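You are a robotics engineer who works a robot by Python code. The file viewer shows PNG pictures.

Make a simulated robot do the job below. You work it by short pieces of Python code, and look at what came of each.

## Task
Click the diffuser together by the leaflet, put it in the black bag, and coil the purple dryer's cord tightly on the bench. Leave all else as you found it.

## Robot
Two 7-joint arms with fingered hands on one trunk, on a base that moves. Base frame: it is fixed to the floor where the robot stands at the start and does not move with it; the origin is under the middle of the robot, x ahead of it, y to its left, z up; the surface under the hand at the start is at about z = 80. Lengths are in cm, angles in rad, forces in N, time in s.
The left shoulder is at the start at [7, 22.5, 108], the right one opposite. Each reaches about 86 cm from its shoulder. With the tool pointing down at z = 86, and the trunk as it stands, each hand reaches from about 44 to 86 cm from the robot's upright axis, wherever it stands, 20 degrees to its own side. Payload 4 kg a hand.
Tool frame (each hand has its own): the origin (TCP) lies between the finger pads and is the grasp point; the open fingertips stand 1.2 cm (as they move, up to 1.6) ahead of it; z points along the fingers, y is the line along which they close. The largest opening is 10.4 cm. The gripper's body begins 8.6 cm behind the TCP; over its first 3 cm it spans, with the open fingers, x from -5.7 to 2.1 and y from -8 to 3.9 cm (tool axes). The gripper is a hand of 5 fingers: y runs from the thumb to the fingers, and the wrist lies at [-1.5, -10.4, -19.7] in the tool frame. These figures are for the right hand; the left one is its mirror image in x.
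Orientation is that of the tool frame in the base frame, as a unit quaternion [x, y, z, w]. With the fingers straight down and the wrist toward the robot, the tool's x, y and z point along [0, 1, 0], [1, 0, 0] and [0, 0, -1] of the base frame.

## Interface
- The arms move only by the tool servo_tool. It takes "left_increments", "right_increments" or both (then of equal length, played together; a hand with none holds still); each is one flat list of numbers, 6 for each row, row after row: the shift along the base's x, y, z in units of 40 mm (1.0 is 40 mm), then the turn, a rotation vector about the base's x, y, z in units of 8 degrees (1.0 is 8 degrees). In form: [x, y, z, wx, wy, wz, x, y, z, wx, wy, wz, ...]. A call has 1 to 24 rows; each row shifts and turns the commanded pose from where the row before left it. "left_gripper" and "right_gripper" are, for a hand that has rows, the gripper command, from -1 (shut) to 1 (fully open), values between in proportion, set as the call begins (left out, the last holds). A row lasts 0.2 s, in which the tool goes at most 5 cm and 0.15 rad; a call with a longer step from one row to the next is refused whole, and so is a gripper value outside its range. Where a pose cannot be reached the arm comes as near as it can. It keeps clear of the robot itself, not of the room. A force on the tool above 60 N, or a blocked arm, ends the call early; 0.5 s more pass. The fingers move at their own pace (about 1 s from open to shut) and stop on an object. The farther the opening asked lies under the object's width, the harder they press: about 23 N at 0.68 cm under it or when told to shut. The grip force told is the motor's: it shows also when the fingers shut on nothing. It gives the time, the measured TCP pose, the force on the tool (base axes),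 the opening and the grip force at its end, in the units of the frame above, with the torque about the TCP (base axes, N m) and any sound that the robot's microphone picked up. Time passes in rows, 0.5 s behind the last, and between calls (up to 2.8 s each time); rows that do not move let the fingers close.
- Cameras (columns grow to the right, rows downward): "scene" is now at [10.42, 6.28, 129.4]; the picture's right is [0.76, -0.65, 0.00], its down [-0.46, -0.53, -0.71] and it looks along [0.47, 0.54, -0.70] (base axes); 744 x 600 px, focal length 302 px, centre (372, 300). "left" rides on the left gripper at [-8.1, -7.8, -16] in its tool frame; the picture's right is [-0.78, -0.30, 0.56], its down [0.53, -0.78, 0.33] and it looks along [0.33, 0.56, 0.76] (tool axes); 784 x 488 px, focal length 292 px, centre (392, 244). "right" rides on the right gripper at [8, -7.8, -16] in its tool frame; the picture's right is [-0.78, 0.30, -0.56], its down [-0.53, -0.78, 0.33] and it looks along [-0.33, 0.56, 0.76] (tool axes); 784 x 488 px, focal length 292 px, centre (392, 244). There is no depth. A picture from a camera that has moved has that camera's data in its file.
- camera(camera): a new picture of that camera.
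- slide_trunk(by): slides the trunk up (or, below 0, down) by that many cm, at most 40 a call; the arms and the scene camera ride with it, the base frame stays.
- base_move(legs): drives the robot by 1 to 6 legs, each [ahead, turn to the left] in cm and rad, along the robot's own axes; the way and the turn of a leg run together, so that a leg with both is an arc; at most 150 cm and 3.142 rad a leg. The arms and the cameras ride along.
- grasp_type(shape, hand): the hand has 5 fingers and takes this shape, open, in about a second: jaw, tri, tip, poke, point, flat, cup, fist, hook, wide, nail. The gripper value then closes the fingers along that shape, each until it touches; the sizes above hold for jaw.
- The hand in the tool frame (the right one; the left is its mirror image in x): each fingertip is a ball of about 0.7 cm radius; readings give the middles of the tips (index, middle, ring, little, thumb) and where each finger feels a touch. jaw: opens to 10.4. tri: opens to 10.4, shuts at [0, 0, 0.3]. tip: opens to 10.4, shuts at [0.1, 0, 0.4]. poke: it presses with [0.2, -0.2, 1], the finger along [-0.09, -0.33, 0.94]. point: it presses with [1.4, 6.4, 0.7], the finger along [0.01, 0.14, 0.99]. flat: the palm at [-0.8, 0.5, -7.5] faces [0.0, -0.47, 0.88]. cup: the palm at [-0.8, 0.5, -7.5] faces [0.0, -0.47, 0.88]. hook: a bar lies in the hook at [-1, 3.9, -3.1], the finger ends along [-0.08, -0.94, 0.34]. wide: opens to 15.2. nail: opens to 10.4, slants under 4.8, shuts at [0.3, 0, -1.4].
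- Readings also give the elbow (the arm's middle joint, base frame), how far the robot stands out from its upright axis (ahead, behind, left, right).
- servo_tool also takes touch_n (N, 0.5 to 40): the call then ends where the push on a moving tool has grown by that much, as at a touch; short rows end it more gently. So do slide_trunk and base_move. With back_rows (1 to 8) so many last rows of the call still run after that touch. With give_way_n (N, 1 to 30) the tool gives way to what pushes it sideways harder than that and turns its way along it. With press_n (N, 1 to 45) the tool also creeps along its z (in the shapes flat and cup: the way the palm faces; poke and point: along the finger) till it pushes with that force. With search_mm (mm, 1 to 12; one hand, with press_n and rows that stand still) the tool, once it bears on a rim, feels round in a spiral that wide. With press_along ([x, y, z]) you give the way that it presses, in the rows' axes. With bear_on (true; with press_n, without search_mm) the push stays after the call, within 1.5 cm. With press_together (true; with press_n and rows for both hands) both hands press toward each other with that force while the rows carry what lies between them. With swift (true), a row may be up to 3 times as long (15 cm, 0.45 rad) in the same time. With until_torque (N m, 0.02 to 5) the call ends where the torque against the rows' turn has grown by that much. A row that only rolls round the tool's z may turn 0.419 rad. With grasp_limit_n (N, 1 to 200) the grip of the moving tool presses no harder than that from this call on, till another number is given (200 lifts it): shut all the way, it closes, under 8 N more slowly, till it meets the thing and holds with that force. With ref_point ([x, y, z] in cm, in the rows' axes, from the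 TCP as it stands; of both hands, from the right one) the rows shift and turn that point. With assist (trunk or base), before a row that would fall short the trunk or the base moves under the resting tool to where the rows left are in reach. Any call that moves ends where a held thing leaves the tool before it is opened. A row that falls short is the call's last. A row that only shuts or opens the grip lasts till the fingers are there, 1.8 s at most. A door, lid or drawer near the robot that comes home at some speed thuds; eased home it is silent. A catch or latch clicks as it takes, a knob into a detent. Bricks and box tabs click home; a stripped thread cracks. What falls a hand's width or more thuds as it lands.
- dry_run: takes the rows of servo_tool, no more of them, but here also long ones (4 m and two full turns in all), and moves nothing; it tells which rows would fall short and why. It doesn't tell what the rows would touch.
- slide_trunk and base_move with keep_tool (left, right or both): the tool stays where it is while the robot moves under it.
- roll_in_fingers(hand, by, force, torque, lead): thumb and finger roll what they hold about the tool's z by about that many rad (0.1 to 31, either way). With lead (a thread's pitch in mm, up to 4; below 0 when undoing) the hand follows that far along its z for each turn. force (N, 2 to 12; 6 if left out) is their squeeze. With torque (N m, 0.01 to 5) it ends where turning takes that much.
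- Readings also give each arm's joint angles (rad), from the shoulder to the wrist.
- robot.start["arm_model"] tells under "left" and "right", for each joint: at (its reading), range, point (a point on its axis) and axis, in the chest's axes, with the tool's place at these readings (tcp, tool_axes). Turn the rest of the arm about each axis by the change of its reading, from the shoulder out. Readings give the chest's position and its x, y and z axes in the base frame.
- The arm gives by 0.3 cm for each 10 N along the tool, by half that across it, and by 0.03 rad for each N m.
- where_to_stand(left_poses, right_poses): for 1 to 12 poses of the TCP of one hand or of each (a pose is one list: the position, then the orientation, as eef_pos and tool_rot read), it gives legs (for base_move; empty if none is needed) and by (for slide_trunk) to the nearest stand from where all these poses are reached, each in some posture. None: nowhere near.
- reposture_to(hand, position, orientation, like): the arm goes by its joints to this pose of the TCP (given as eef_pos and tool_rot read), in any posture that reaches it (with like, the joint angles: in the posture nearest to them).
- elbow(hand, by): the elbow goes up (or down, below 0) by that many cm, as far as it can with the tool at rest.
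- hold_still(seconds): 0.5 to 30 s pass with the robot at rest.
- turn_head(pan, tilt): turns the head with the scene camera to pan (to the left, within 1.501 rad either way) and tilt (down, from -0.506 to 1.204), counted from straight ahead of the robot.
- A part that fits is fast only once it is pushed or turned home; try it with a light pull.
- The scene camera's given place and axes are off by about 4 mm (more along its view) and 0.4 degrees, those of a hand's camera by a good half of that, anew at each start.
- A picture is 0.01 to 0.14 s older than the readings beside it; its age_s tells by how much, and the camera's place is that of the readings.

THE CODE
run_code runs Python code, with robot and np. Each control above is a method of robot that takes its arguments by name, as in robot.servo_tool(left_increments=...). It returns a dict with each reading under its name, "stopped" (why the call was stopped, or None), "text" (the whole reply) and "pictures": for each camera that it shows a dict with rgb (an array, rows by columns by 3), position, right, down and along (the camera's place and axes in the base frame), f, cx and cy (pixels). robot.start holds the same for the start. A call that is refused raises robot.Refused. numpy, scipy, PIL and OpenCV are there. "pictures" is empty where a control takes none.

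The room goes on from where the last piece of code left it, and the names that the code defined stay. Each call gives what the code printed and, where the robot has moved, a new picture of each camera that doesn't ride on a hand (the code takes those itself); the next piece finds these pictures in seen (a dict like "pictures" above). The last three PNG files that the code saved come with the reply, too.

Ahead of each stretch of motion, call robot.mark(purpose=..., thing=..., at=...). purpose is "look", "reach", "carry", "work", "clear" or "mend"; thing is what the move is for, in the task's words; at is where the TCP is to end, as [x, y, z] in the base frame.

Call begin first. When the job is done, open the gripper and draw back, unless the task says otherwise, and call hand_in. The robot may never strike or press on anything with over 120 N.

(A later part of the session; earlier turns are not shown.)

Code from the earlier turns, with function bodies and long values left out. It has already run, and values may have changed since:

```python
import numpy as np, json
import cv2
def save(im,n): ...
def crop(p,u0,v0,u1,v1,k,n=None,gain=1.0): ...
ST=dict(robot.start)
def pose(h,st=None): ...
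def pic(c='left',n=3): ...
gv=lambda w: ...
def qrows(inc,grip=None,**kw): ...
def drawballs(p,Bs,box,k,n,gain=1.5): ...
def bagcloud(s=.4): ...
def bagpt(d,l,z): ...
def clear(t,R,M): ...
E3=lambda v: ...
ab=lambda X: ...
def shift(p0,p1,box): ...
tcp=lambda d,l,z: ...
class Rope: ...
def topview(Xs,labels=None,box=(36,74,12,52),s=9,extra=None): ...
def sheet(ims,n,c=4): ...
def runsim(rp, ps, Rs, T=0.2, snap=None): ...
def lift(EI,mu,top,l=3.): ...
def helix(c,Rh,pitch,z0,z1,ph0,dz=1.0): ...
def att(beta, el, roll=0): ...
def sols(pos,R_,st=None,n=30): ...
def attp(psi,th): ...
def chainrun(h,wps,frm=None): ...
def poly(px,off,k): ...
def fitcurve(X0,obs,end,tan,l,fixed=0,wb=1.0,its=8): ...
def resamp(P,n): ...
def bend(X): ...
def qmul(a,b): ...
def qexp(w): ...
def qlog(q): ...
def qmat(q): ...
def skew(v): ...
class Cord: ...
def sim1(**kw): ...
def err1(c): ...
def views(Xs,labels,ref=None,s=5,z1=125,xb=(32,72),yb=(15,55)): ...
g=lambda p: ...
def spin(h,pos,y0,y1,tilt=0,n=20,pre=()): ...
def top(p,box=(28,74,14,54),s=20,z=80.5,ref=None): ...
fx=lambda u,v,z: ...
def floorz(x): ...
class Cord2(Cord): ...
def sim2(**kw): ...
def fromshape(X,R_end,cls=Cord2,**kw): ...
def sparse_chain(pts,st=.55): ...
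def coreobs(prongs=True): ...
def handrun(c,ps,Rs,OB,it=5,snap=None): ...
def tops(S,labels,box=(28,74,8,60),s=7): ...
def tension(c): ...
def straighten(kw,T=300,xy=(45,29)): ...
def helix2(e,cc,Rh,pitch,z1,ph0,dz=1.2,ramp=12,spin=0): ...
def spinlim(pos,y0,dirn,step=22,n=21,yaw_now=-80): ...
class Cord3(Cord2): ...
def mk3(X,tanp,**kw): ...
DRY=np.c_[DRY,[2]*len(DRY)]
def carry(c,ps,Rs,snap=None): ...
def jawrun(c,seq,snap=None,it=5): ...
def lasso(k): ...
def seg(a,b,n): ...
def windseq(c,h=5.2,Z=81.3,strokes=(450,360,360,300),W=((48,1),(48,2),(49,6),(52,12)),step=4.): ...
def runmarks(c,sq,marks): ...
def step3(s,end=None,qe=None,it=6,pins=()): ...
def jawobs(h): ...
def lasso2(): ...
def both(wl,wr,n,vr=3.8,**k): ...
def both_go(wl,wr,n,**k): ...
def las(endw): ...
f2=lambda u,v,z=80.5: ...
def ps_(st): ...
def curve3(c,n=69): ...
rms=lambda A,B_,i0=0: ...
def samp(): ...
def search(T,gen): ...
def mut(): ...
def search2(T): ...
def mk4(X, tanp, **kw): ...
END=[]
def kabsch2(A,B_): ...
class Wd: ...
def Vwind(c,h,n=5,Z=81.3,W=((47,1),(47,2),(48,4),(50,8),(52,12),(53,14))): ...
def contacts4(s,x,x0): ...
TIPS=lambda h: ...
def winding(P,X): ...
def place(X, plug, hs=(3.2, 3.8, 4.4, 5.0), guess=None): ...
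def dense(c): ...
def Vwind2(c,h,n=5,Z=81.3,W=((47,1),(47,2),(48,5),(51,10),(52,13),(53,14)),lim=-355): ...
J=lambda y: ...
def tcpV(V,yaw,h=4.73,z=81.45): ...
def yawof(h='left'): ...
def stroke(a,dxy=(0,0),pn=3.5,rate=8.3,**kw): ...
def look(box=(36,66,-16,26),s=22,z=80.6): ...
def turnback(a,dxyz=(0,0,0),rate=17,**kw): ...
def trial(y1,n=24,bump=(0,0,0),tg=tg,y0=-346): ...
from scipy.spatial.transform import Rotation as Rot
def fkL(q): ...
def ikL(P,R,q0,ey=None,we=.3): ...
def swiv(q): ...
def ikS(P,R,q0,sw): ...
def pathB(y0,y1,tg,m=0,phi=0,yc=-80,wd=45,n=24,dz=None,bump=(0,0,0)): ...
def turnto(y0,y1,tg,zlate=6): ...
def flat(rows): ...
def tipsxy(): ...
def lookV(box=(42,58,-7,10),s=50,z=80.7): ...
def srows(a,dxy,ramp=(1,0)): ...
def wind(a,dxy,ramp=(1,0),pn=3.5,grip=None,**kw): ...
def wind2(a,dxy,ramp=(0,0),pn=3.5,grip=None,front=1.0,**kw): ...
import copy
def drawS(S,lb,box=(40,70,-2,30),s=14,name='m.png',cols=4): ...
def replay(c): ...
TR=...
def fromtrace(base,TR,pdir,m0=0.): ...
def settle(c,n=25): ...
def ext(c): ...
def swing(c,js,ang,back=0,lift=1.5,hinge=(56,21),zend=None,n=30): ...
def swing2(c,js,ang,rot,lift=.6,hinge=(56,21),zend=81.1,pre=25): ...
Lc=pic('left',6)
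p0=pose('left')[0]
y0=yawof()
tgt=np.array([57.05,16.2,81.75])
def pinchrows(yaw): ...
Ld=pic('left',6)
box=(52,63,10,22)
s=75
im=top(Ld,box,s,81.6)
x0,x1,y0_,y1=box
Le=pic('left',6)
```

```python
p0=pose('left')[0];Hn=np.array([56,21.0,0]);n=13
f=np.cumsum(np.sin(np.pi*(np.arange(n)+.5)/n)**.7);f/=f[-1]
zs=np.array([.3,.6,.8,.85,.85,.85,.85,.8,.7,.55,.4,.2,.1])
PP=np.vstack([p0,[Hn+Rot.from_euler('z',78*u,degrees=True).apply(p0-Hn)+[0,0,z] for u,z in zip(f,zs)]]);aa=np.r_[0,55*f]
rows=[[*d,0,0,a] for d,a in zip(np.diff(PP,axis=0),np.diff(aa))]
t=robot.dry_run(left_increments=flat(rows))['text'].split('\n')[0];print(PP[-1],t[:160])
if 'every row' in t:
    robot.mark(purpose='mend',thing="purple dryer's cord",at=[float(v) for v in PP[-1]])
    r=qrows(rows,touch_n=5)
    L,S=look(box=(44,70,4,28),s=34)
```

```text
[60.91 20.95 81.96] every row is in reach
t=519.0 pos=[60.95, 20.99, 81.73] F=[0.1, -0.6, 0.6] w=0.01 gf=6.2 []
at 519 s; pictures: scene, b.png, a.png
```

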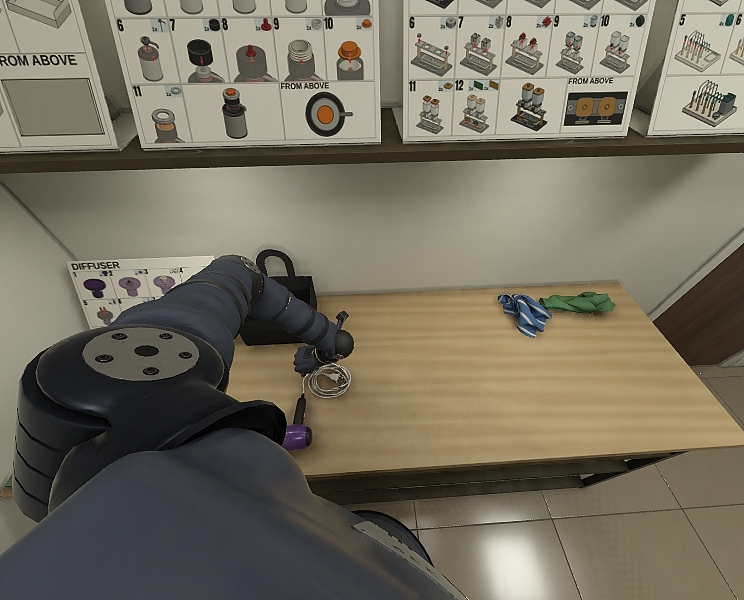

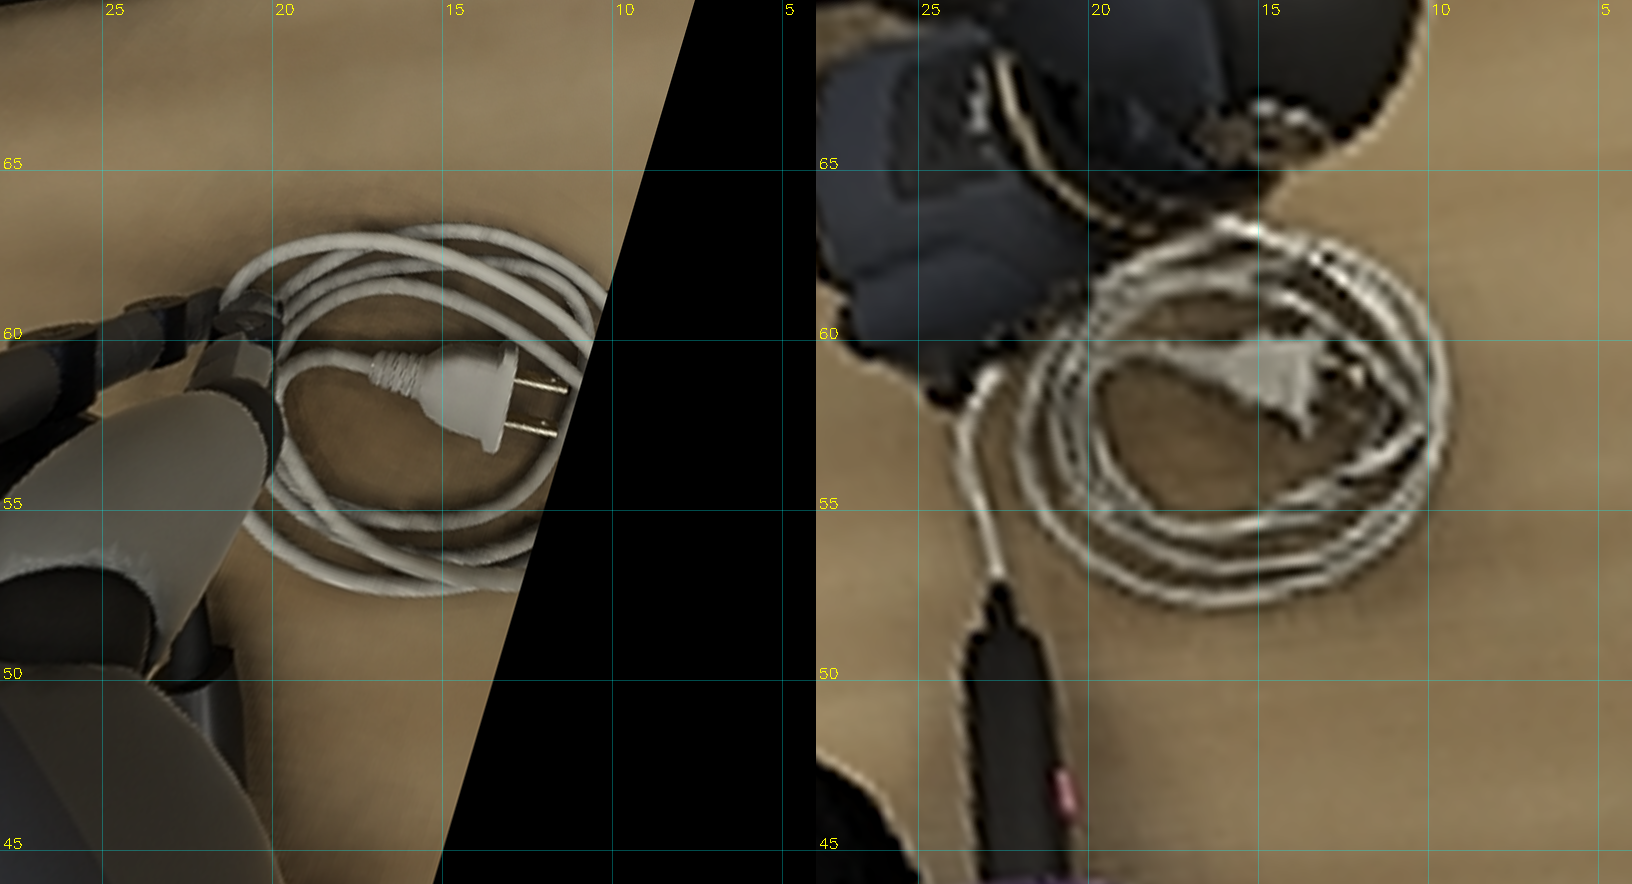

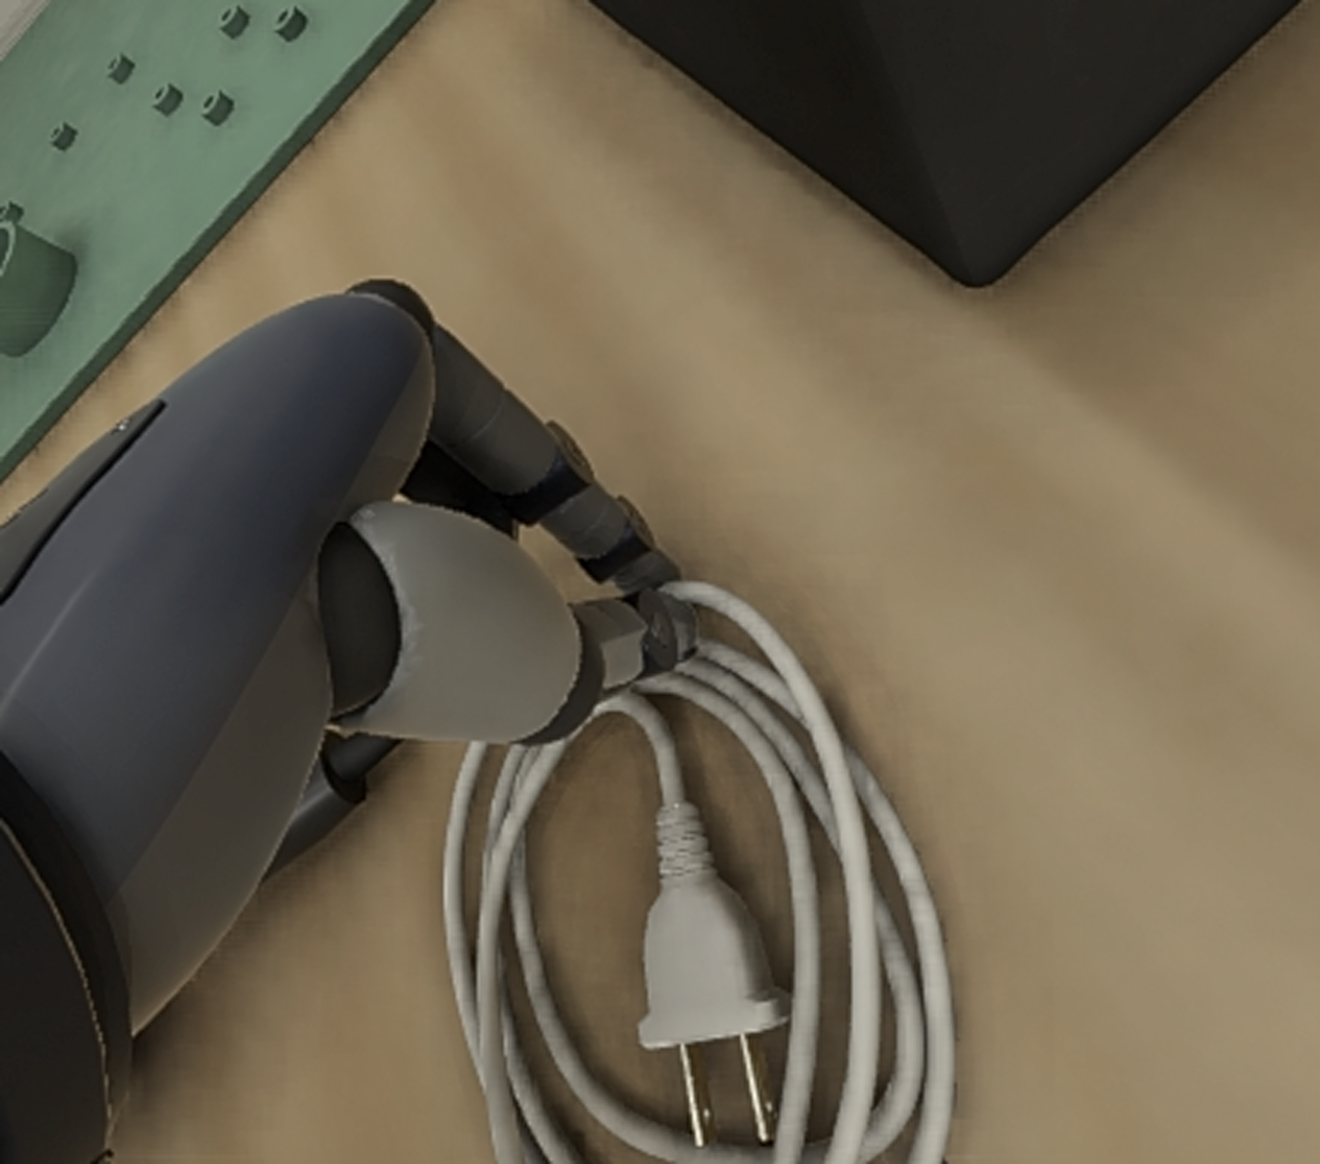

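```python
robot.mark(purpose='clear',thing="purple dryer's cord",at=[60.4,19.7,86.5])
r=qrows([[-.05,-.2,.25,0,0,-3],[-.15,-.45,.15,0,0,-6],[-.2,-.45,0,0,0,-6],[-.1,-.2,0,0,0,-3]])
r=qrows([[0,0,0],[0,0,0],[0,0,.1],[0,0,.3]],grip=gv(2.2),grasp_limit_n=200)
L,S=look(box=(44,70,4,28),s=34)
```

```text
t=520.2 pos=[60.37, 19.6, 82.38] F=[0.4, 0.5, -0.3] w=0.01 gf=6.4 []
t=522.0 pos=[60.41, 19.59, 82.8] F=[0.7, 0.2, -0.2] w=2.19 gf=0.1 []
at 522 s; pictures: scene, b.png, a.png
```

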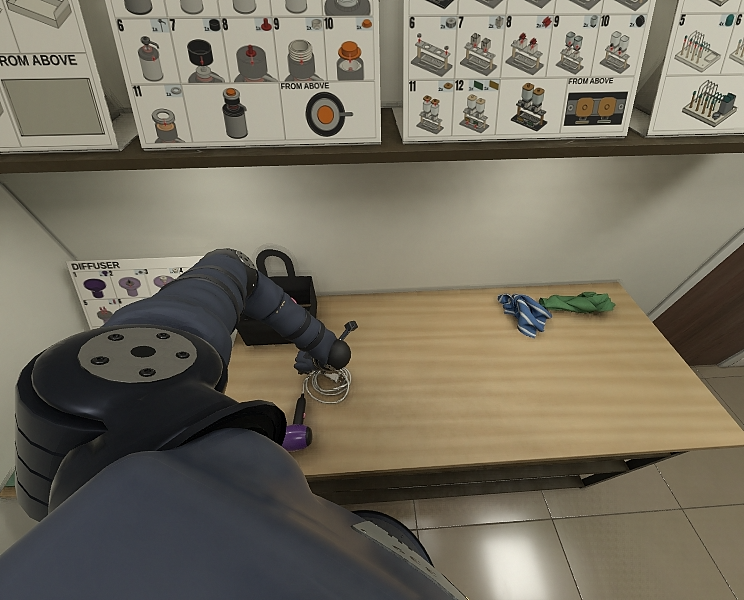

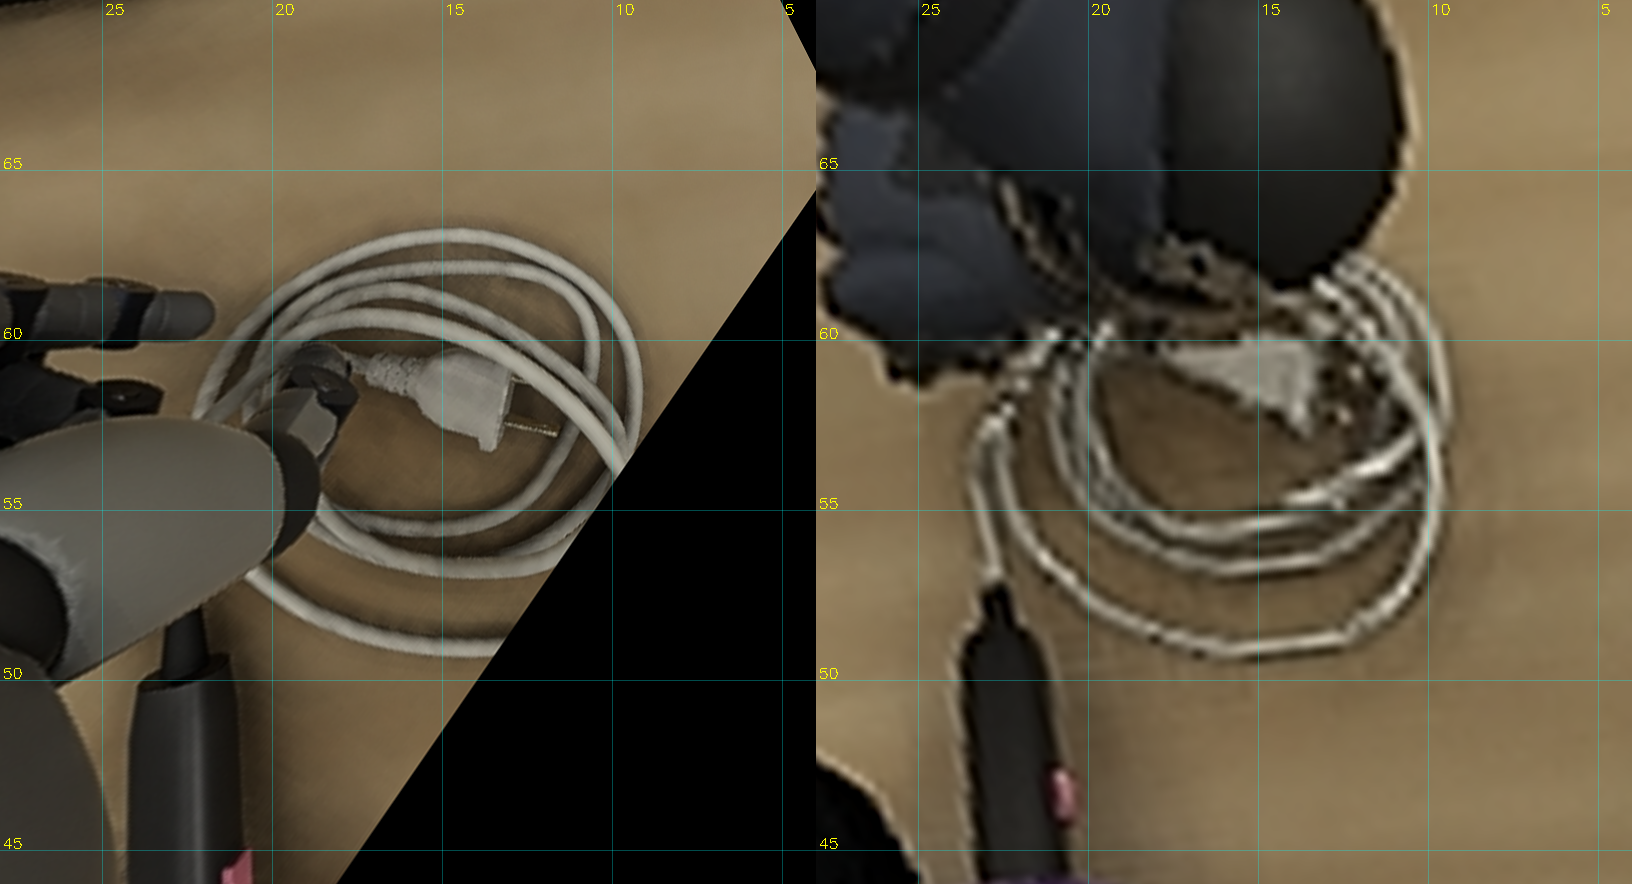

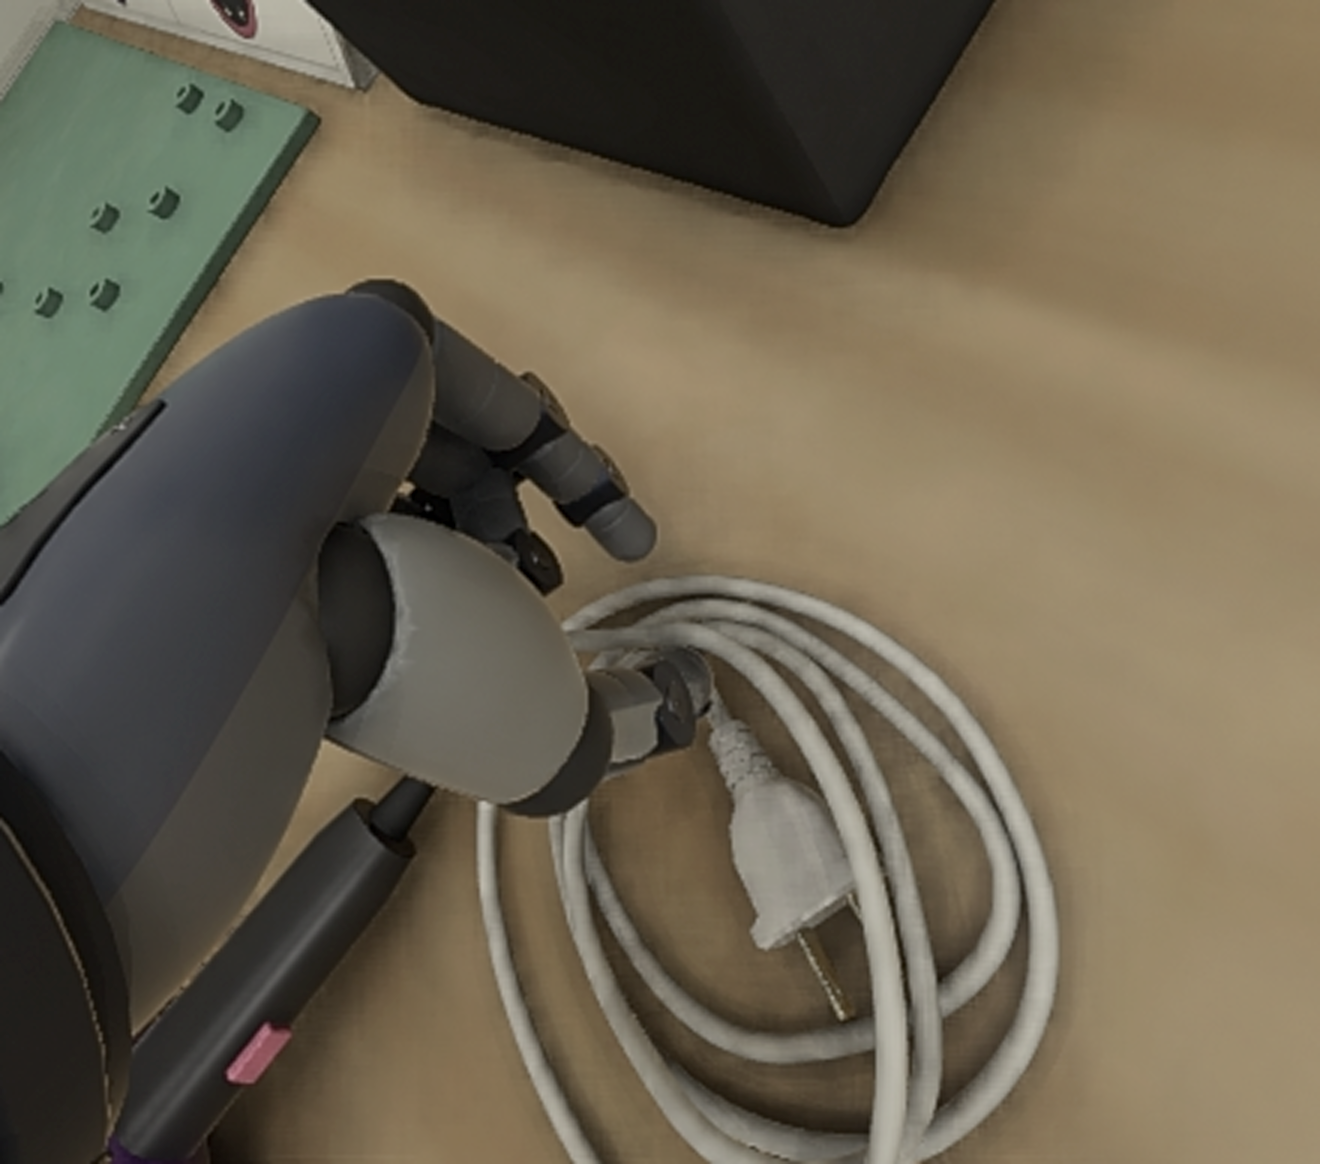

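```python
r=qrows([[0,0,.5],[0,0,.9],[0,0,1.1],[0,0,1.1],[0,0,.8]])
L,S=look(box=(44,70,4,28),s=34)
```

```text
t=523.5 pos=[60.58, 19.68, 87.13] F=[-1.0, -0.8, 0.8] w=2.19 gf=0.0 []
at 524 s; pictures: scene, b.png, a.png
```

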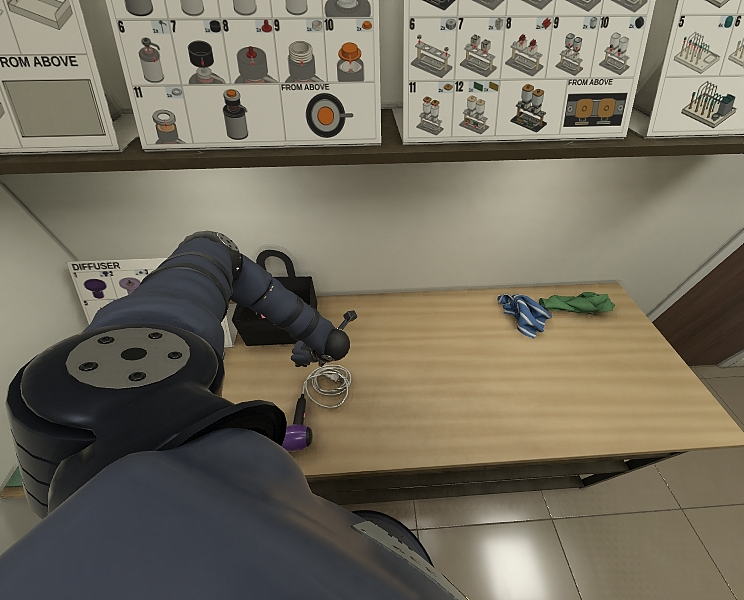

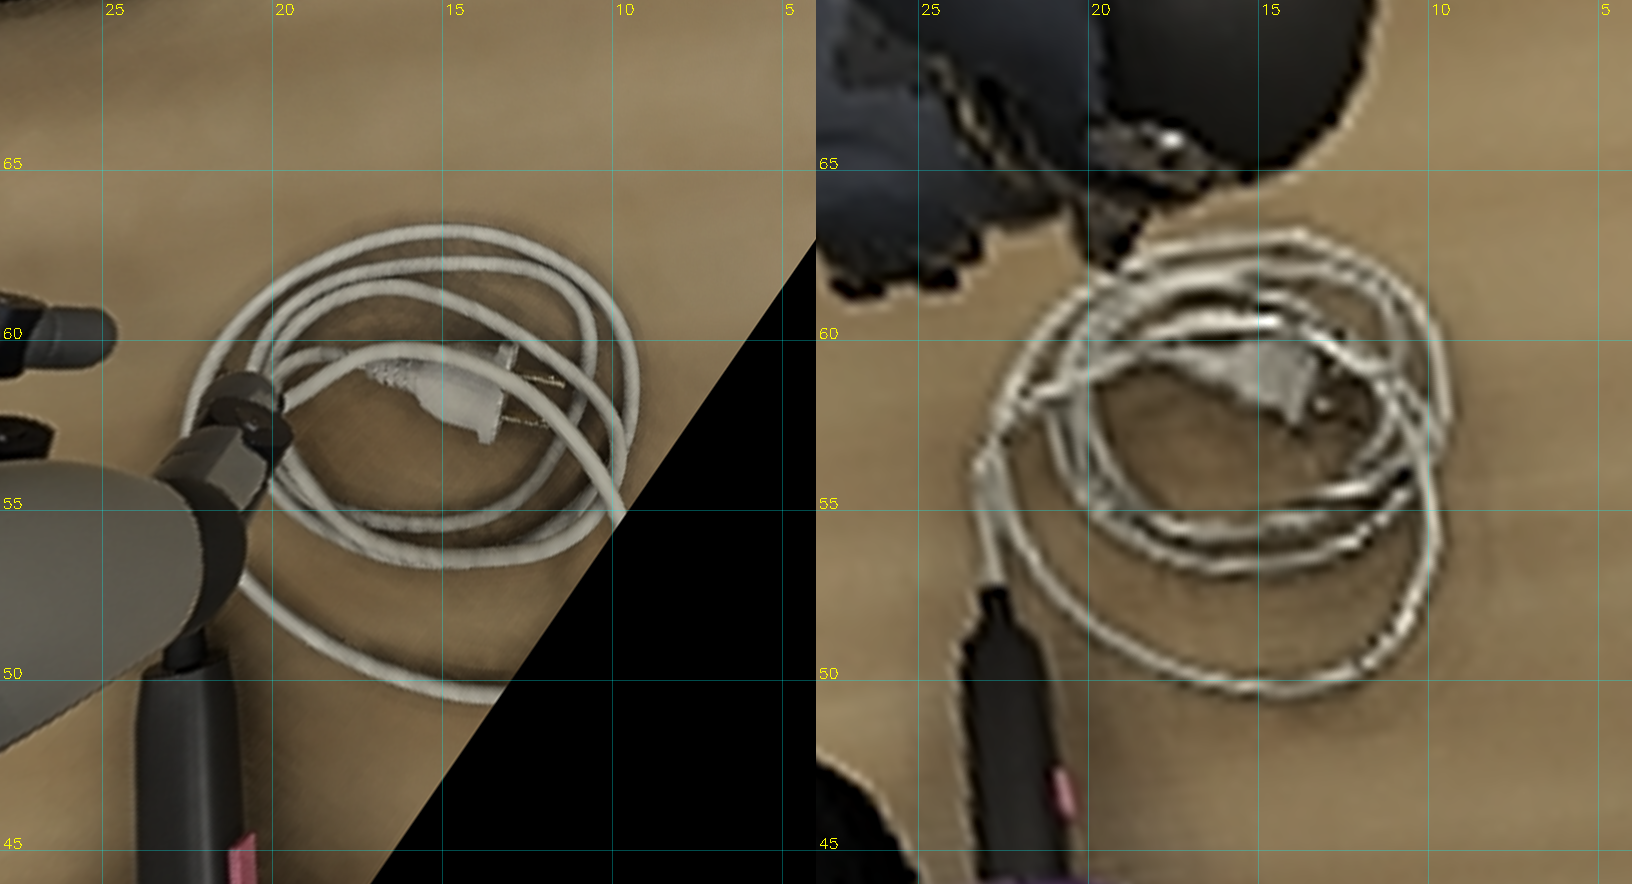

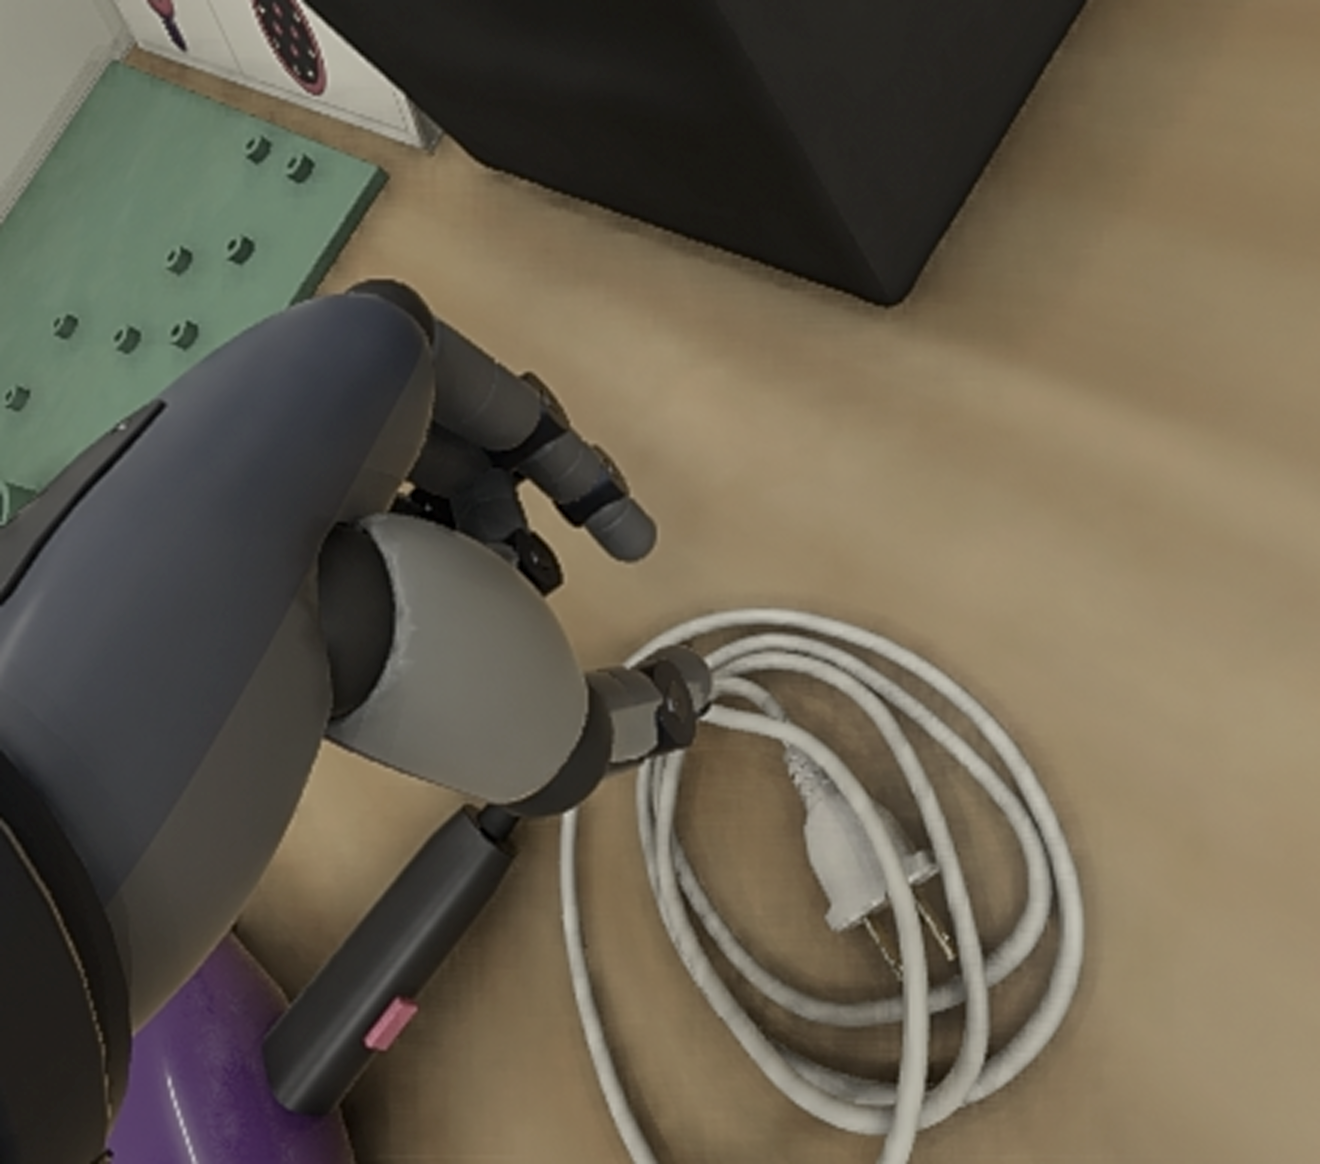

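```python
Lf,Sf=L,S
def follow(c,js,keys,rel=True):
    # keys: (x,y,z,rot) of the pinched piece's middle
    P0=c.x[js].copy();M0=P0.mean(0);path=np.vstack([np.r_[M0,0],keys])
    for a,b in zip(path,path[1:]):
        m=int(max(np.abs(b-a)/[.15,.15,.15,2.]))+2
        for i in range(1,m+1):
            k=a+(b-a)*i/m;step4(c,None,None,5,pins=list(zip(js,k[:3]+Rot.from_euler('z',k[3],degrees=True).apply(P0-M0))))
    held=c.x[1:].copy()
    if rel: settle(c,30)
    return held
def met(c):
    X=resamp(c.x[1:-2],138);cen=X[:,:2].mean(0);r=np.linalg.norm(X[:,:2]-cen,axis=1);return f'r{r[8:].max():.1f} ra{r.max():.1f} p{np.percentile(r,90):.1f} '+ext(c)
SS=[];LB=[];C1=[]
for My,m0,mus in ((190,90,.6),(260,90,.6),(260,140,1.0),(330,140,.6)):
    b=copy.deepcopy(END[1]);b.My=b.My*My/190;c=fromtrace(b,TR,(-.7,-.7),m0);c.mus=mus;c.mu=1.0;settle(c,20)
    M0=c.x[[4,5]].mean(0);H=np.array([56,21,0.])
    keys=[[*(H+Rot.from_euler('z',78*u,degrees=True).apply(M0-H))[:2],81.7+z,10+50*u] for u,z in((0,0),(.2,.8),(.4,.85),(.6,.85),(.8,.6),(1,0))]
    h=follow(c,[4,5],keys,rel=False);SS.append((h,None));LB.append(f'{My} {m0} {mus} held')
    M=c.x[[4,5]].mean(0);follow(c,[4,5],[[M[0]-.6,M[1]-1.4,M[2]+.6,-18]]);SS.append((c.x[1:].copy(),None));LB.append(met(c));C1.append(c)
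drawS(SS,LB,box=(46,67,4,28),s=17)
```

```text
at 524 s; pictures: m.png
```

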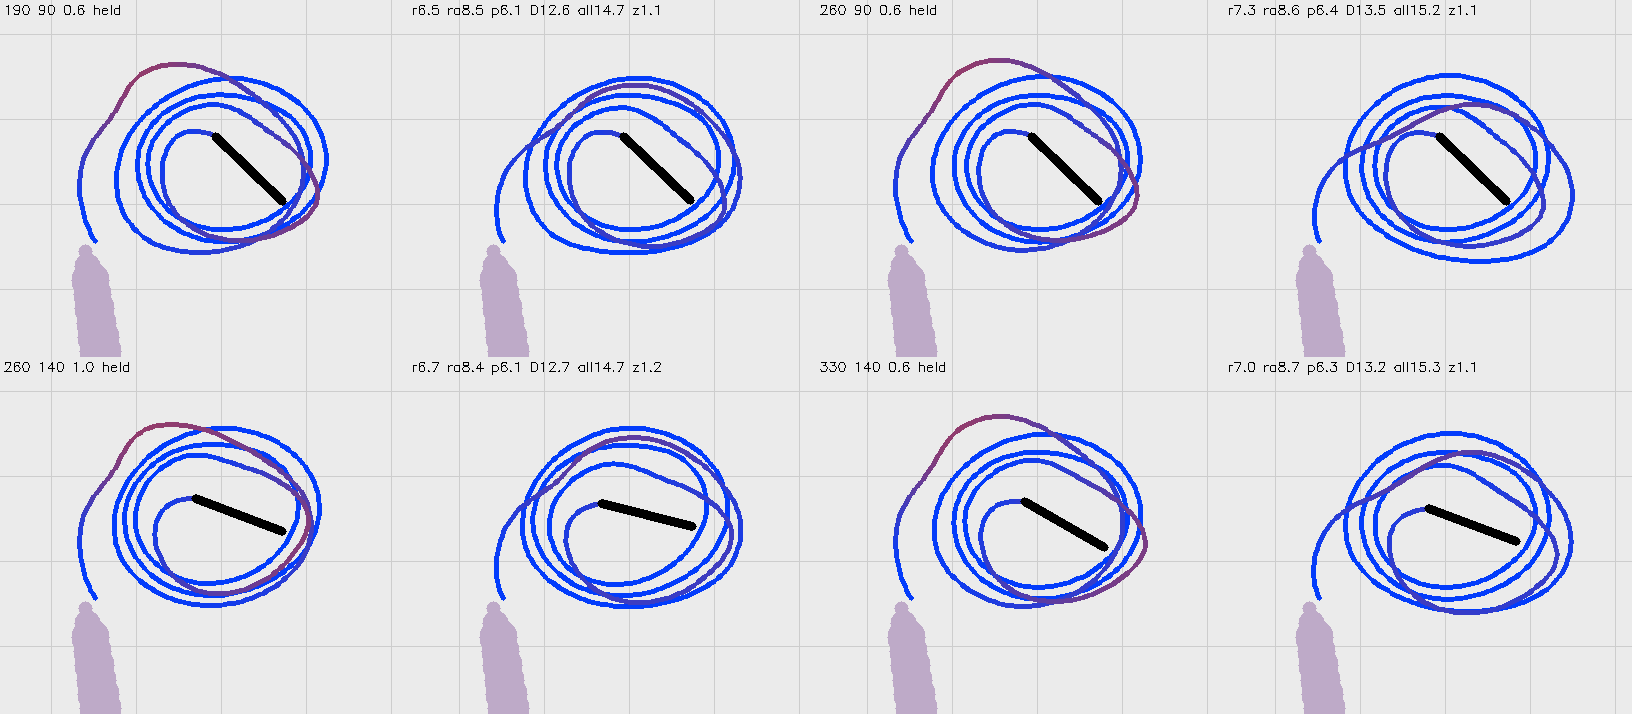

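```python
TR2=[(52.8,22.7,80.45),(55.4,23.0,80.9),(57.4,21.9,81.5),(58.7,19.5,81.8),(60.0,16.3,81.95),(59.4,13.2,82.0),(57.2,10.7,81.8),(54,9.6,81.4),(51.1,10.7,81.0),(49.6,14,80.6),(50.3,17.5),(52.2,20.7),(55.3,22.6),(58.7,22.0),(61.5,19.4),(63.2,15.2),(62.1,11.2),(58.8,9.3),(55.9,10.3),(54.0,13),(53.7,16.2),(55.3,19.6),(58.3,21.0),(61.1,19.3),(62.2,15.8),(61.9,12),(59.3,10.6),(56.2,11.7),(54.7,14.6),(55.0,17.7),(57,20.0),(59.6,19.9),(61.4,16.8),(60.3,13.1,80.7),(57.9,10.3,81),(55.3,10.2,81.1),(53.5,13,81.1),(53.8,16.4,81.0),(55.8,19.1,80.95),(58.2,19.5,80.7),(59.5,18.5,80.6),(59.2,17.0,80.9)]
TR2=np.array([list(p)+[80.45]*(3-len(p)) for p in TR2])
C2=[]
for k,My,m0,mus in ((1.0,260,100,.4),(1.8,260,100,.4)):
    b=copy.deepcopy(END[1]);b.My=b.My*My/190*k;b.Es=b.Es*k;c=fromtrace(b,TR2,(-.2,-.98),m0*k);c.mus=mus;c.mu=1.0;c.obs=(DRY+[0,-.3,0,0,0],np.zeros((len(DRY),3)));settle(c,25);C2.append(c)
SS=[];LB=[]
for c0 in C2:
    SS.append((c0.x[1:].copy(),None));LB.append(met(c0))
    j=int(np.argmin(np.linalg.norm(c0.x[:20,:2]-[49.9,12.8],axis=1)));js=[j,j+1] if c0.x[j,1]<12.8 else [j-1,j];M=c0.x[js].mean(0);print(c0.l,js,M)
    for xo,ro in ((55,30),(57,45),(59,55)):
        c=copy.deepcopy(c0);follow(c,js,[[M[0]+.5,M[1],82.6,3],[xo,M[1]-1.0,82.6,ro],[53.8,M[1]-.3,81.5,20]]);SS.append((c.x[1:].copy(),None));LB.append(f'a{xo} '+met(c))
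    for xo in (53.5,55,56.5):
        c=copy.deepcopy(c0);follow(c,[j],[[xo,c0.x[j,1]+.5,80.5,0]]);SS.append((c.x[1:].copy(),None));LB.append(f'c{xo} '+met(c))
    jb=[i for i in range(20,c0.n-3) if c0.x[i,0]<55.3 and 13.2<c0.x[i,1]<16.5];Mb=c0.x[jb].mean(0)
    c=copy.deepcopy(c0);follow(c,jb,[[Mb[0]-2.3,Mb[1]+2.5,Mb[2]+.2,-35]]);SS.append((c.x[1:].copy(),None));LB.append('b '+met(c))
drawS(SS,LB,box=(46,67,4,28),s=18)
```

```text
2.7915762499355914 [10, 11] [50.1  12.84 80.55]
2.7915762499355914 [10, 11] [50.11 12.86 80.61]
at 524 s; pictures: m.png
```

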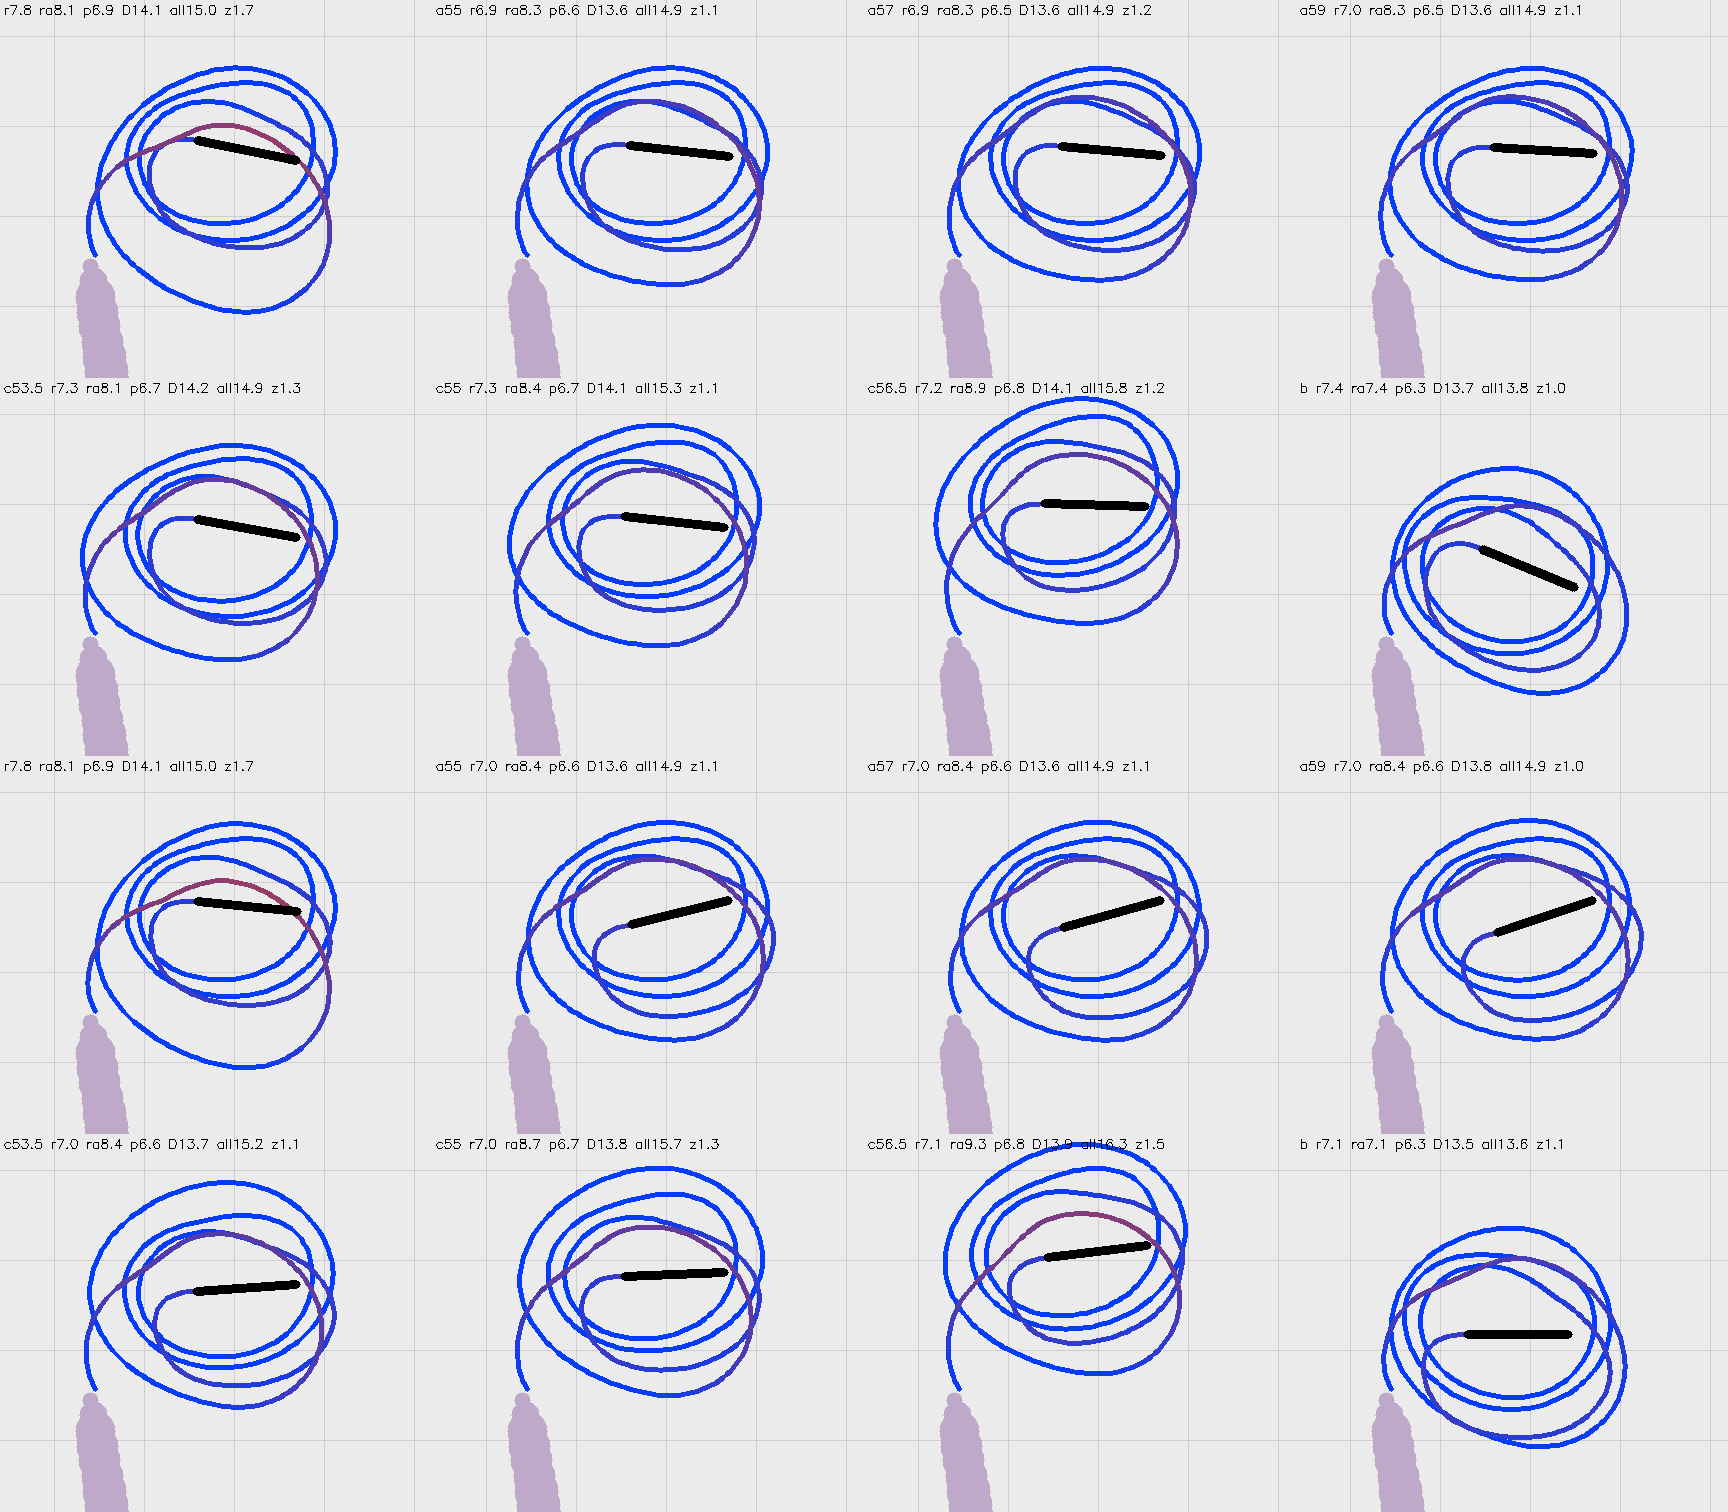

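```python
SS=[];LB=[]
for c0 in C2:
    cen=np.array([58.,15.3])
    for y_p,rot,cx,cy in ((13.5,45,56.3,16.0),(13.5,65,56.3,16),(13.5,65,55.5,15.8),(13.5,80,56.3,16),(13.5,80,55.5,15.5),(13.5,95,56,16)):
        jb=[]
        cand=[i for i in range(17,c0.n-3) if c0.x[i,0]<56 and abs(c0.x[i,1]-y_p)<1.6];jb=cand;Mb=c0.x[jb].mean(0)
        keys=[[*(cen+(np.array([cx,cy])-cen)*u+Rot.from_euler('z',-rot*u,degrees=True).apply(np.r_[Mb[:2]-cen,0])[:2]),Mb[2]+.15,-rot*u] for u in(.25,.5,.75,1)]
        c=copy.deepcopy(c0);follow(c,jb,keys);SS.append((c.x[1:].copy(),[np.r_[keys[-1][:2],81]]));LB.append(f'{rot} {cx} '+met(c))
    print(jb,Mb)
drawS(SS,LB,box=(46,66,4,28),s=18)
```

```text
[24, 35, 45] [54.09 13.56 80.56]
[24, 35, 45] [54.06 13.44 80.59]
at 524 s; pictures: m.png
```

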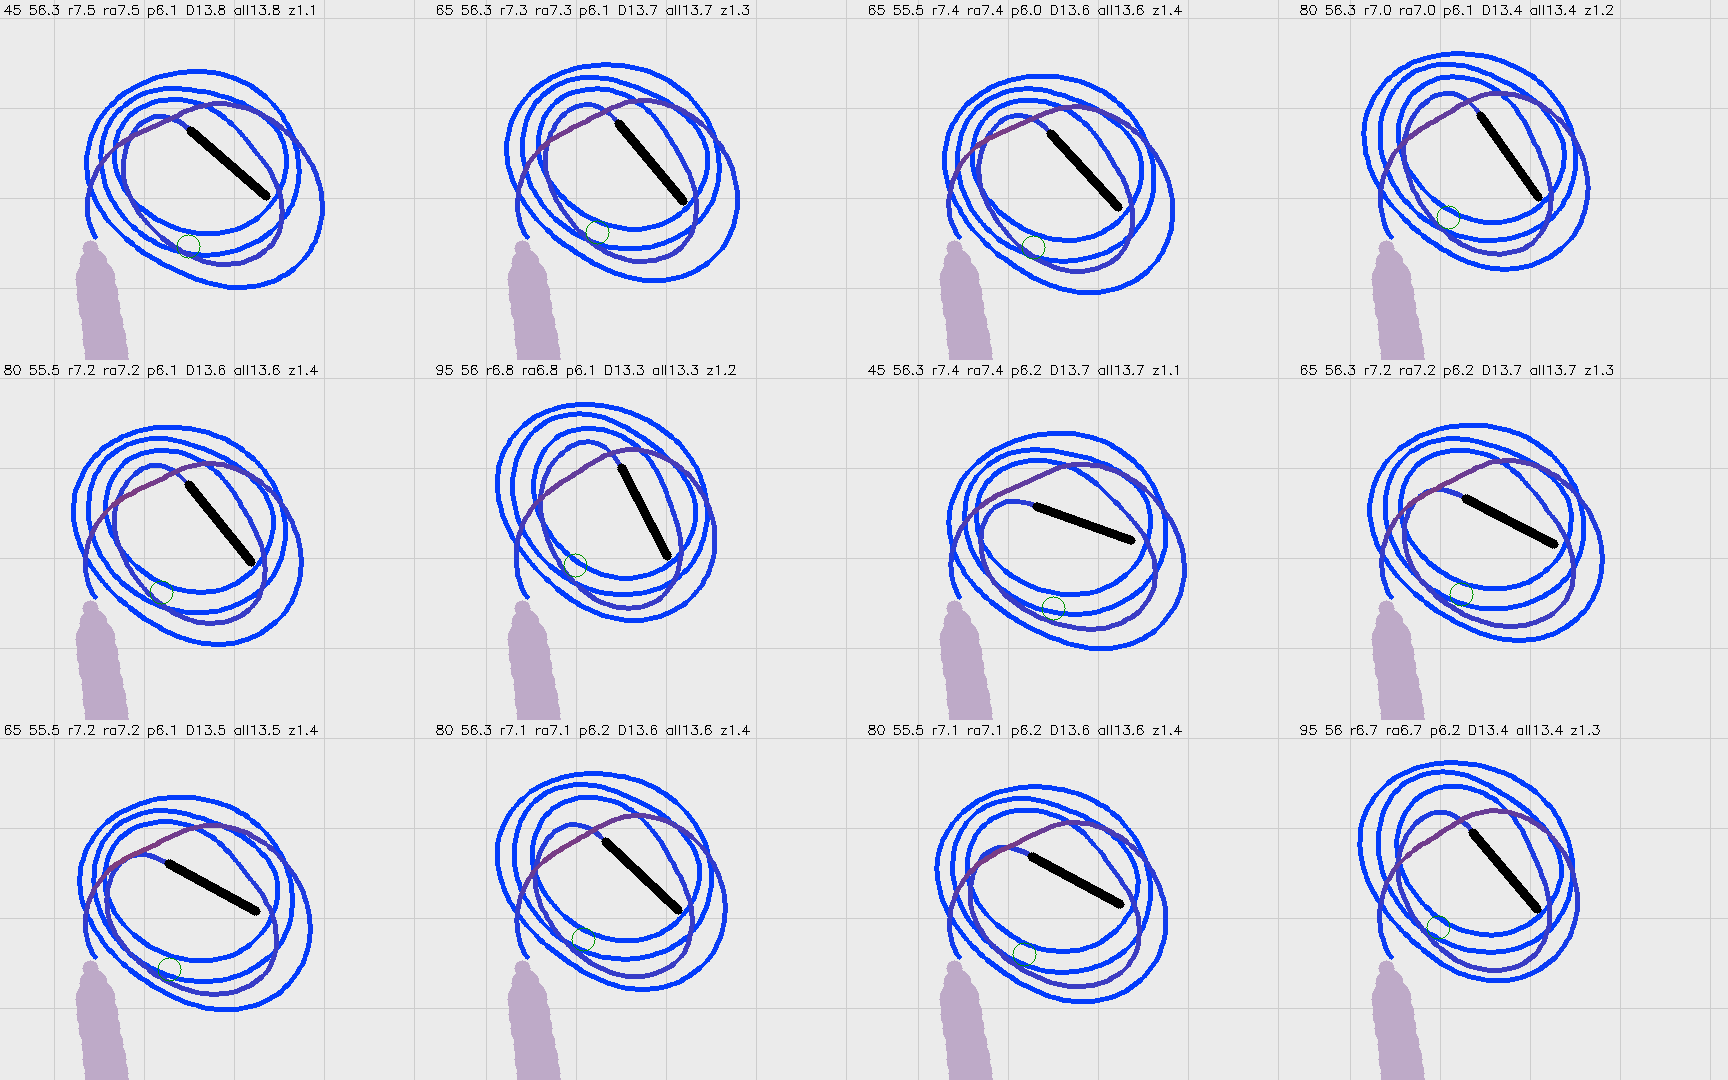

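```python
def tipobs(h):
    O=np.vstack([sparse_chain([(0,-.95,.3,.75),(0,-1.9,-1.5,1.0)],.5),sparse_chain([(0,.8,.42,.65),(0,1.9,-1.3,.75)],.5)]);return np.c_[O,np.zeros(len(O))]
DRY0=DRY.copy();DRY=DRY0+[0,-.3,0,0,0]
SS=[];LB=[]
for c0 in C2:
    for pts in ([(53.6,17.2)],[(53.3,18.2)],[(52.8,17.2)],[(54.6,16.0),(53.4,17.2),(53.6,18.8)],[(54.3,15.6),(52.8,16.6),(53.0,18.4)],[(54.6,16.0),(53.4,17.2),(54.4,19.2)]):
        c=copy.deepcopy(c0);w=Wd(c,tipobs);w.at([56.1,15.8,84],80,0);w.to([56.1,15.8,81.35],n=10)
        for P in pts: w.to([*P,81.35],n=int(np.linalg.norm(np.array(P)-w.cur[0][:2])/.12)+1)
        e=w.cur[0].copy();w.to(e+[.7,-.5,0],n=8);w.to(e+[.9,-.6,4],n=16);w.to(n=15)
        SS.append((c.x[1:].copy(),[e]));LB.append(met(c))
drawS(SS,LB,box=(46,66,4,28),s=18,cols=3)
```

```text
at 524 s; pictures: m.png
```

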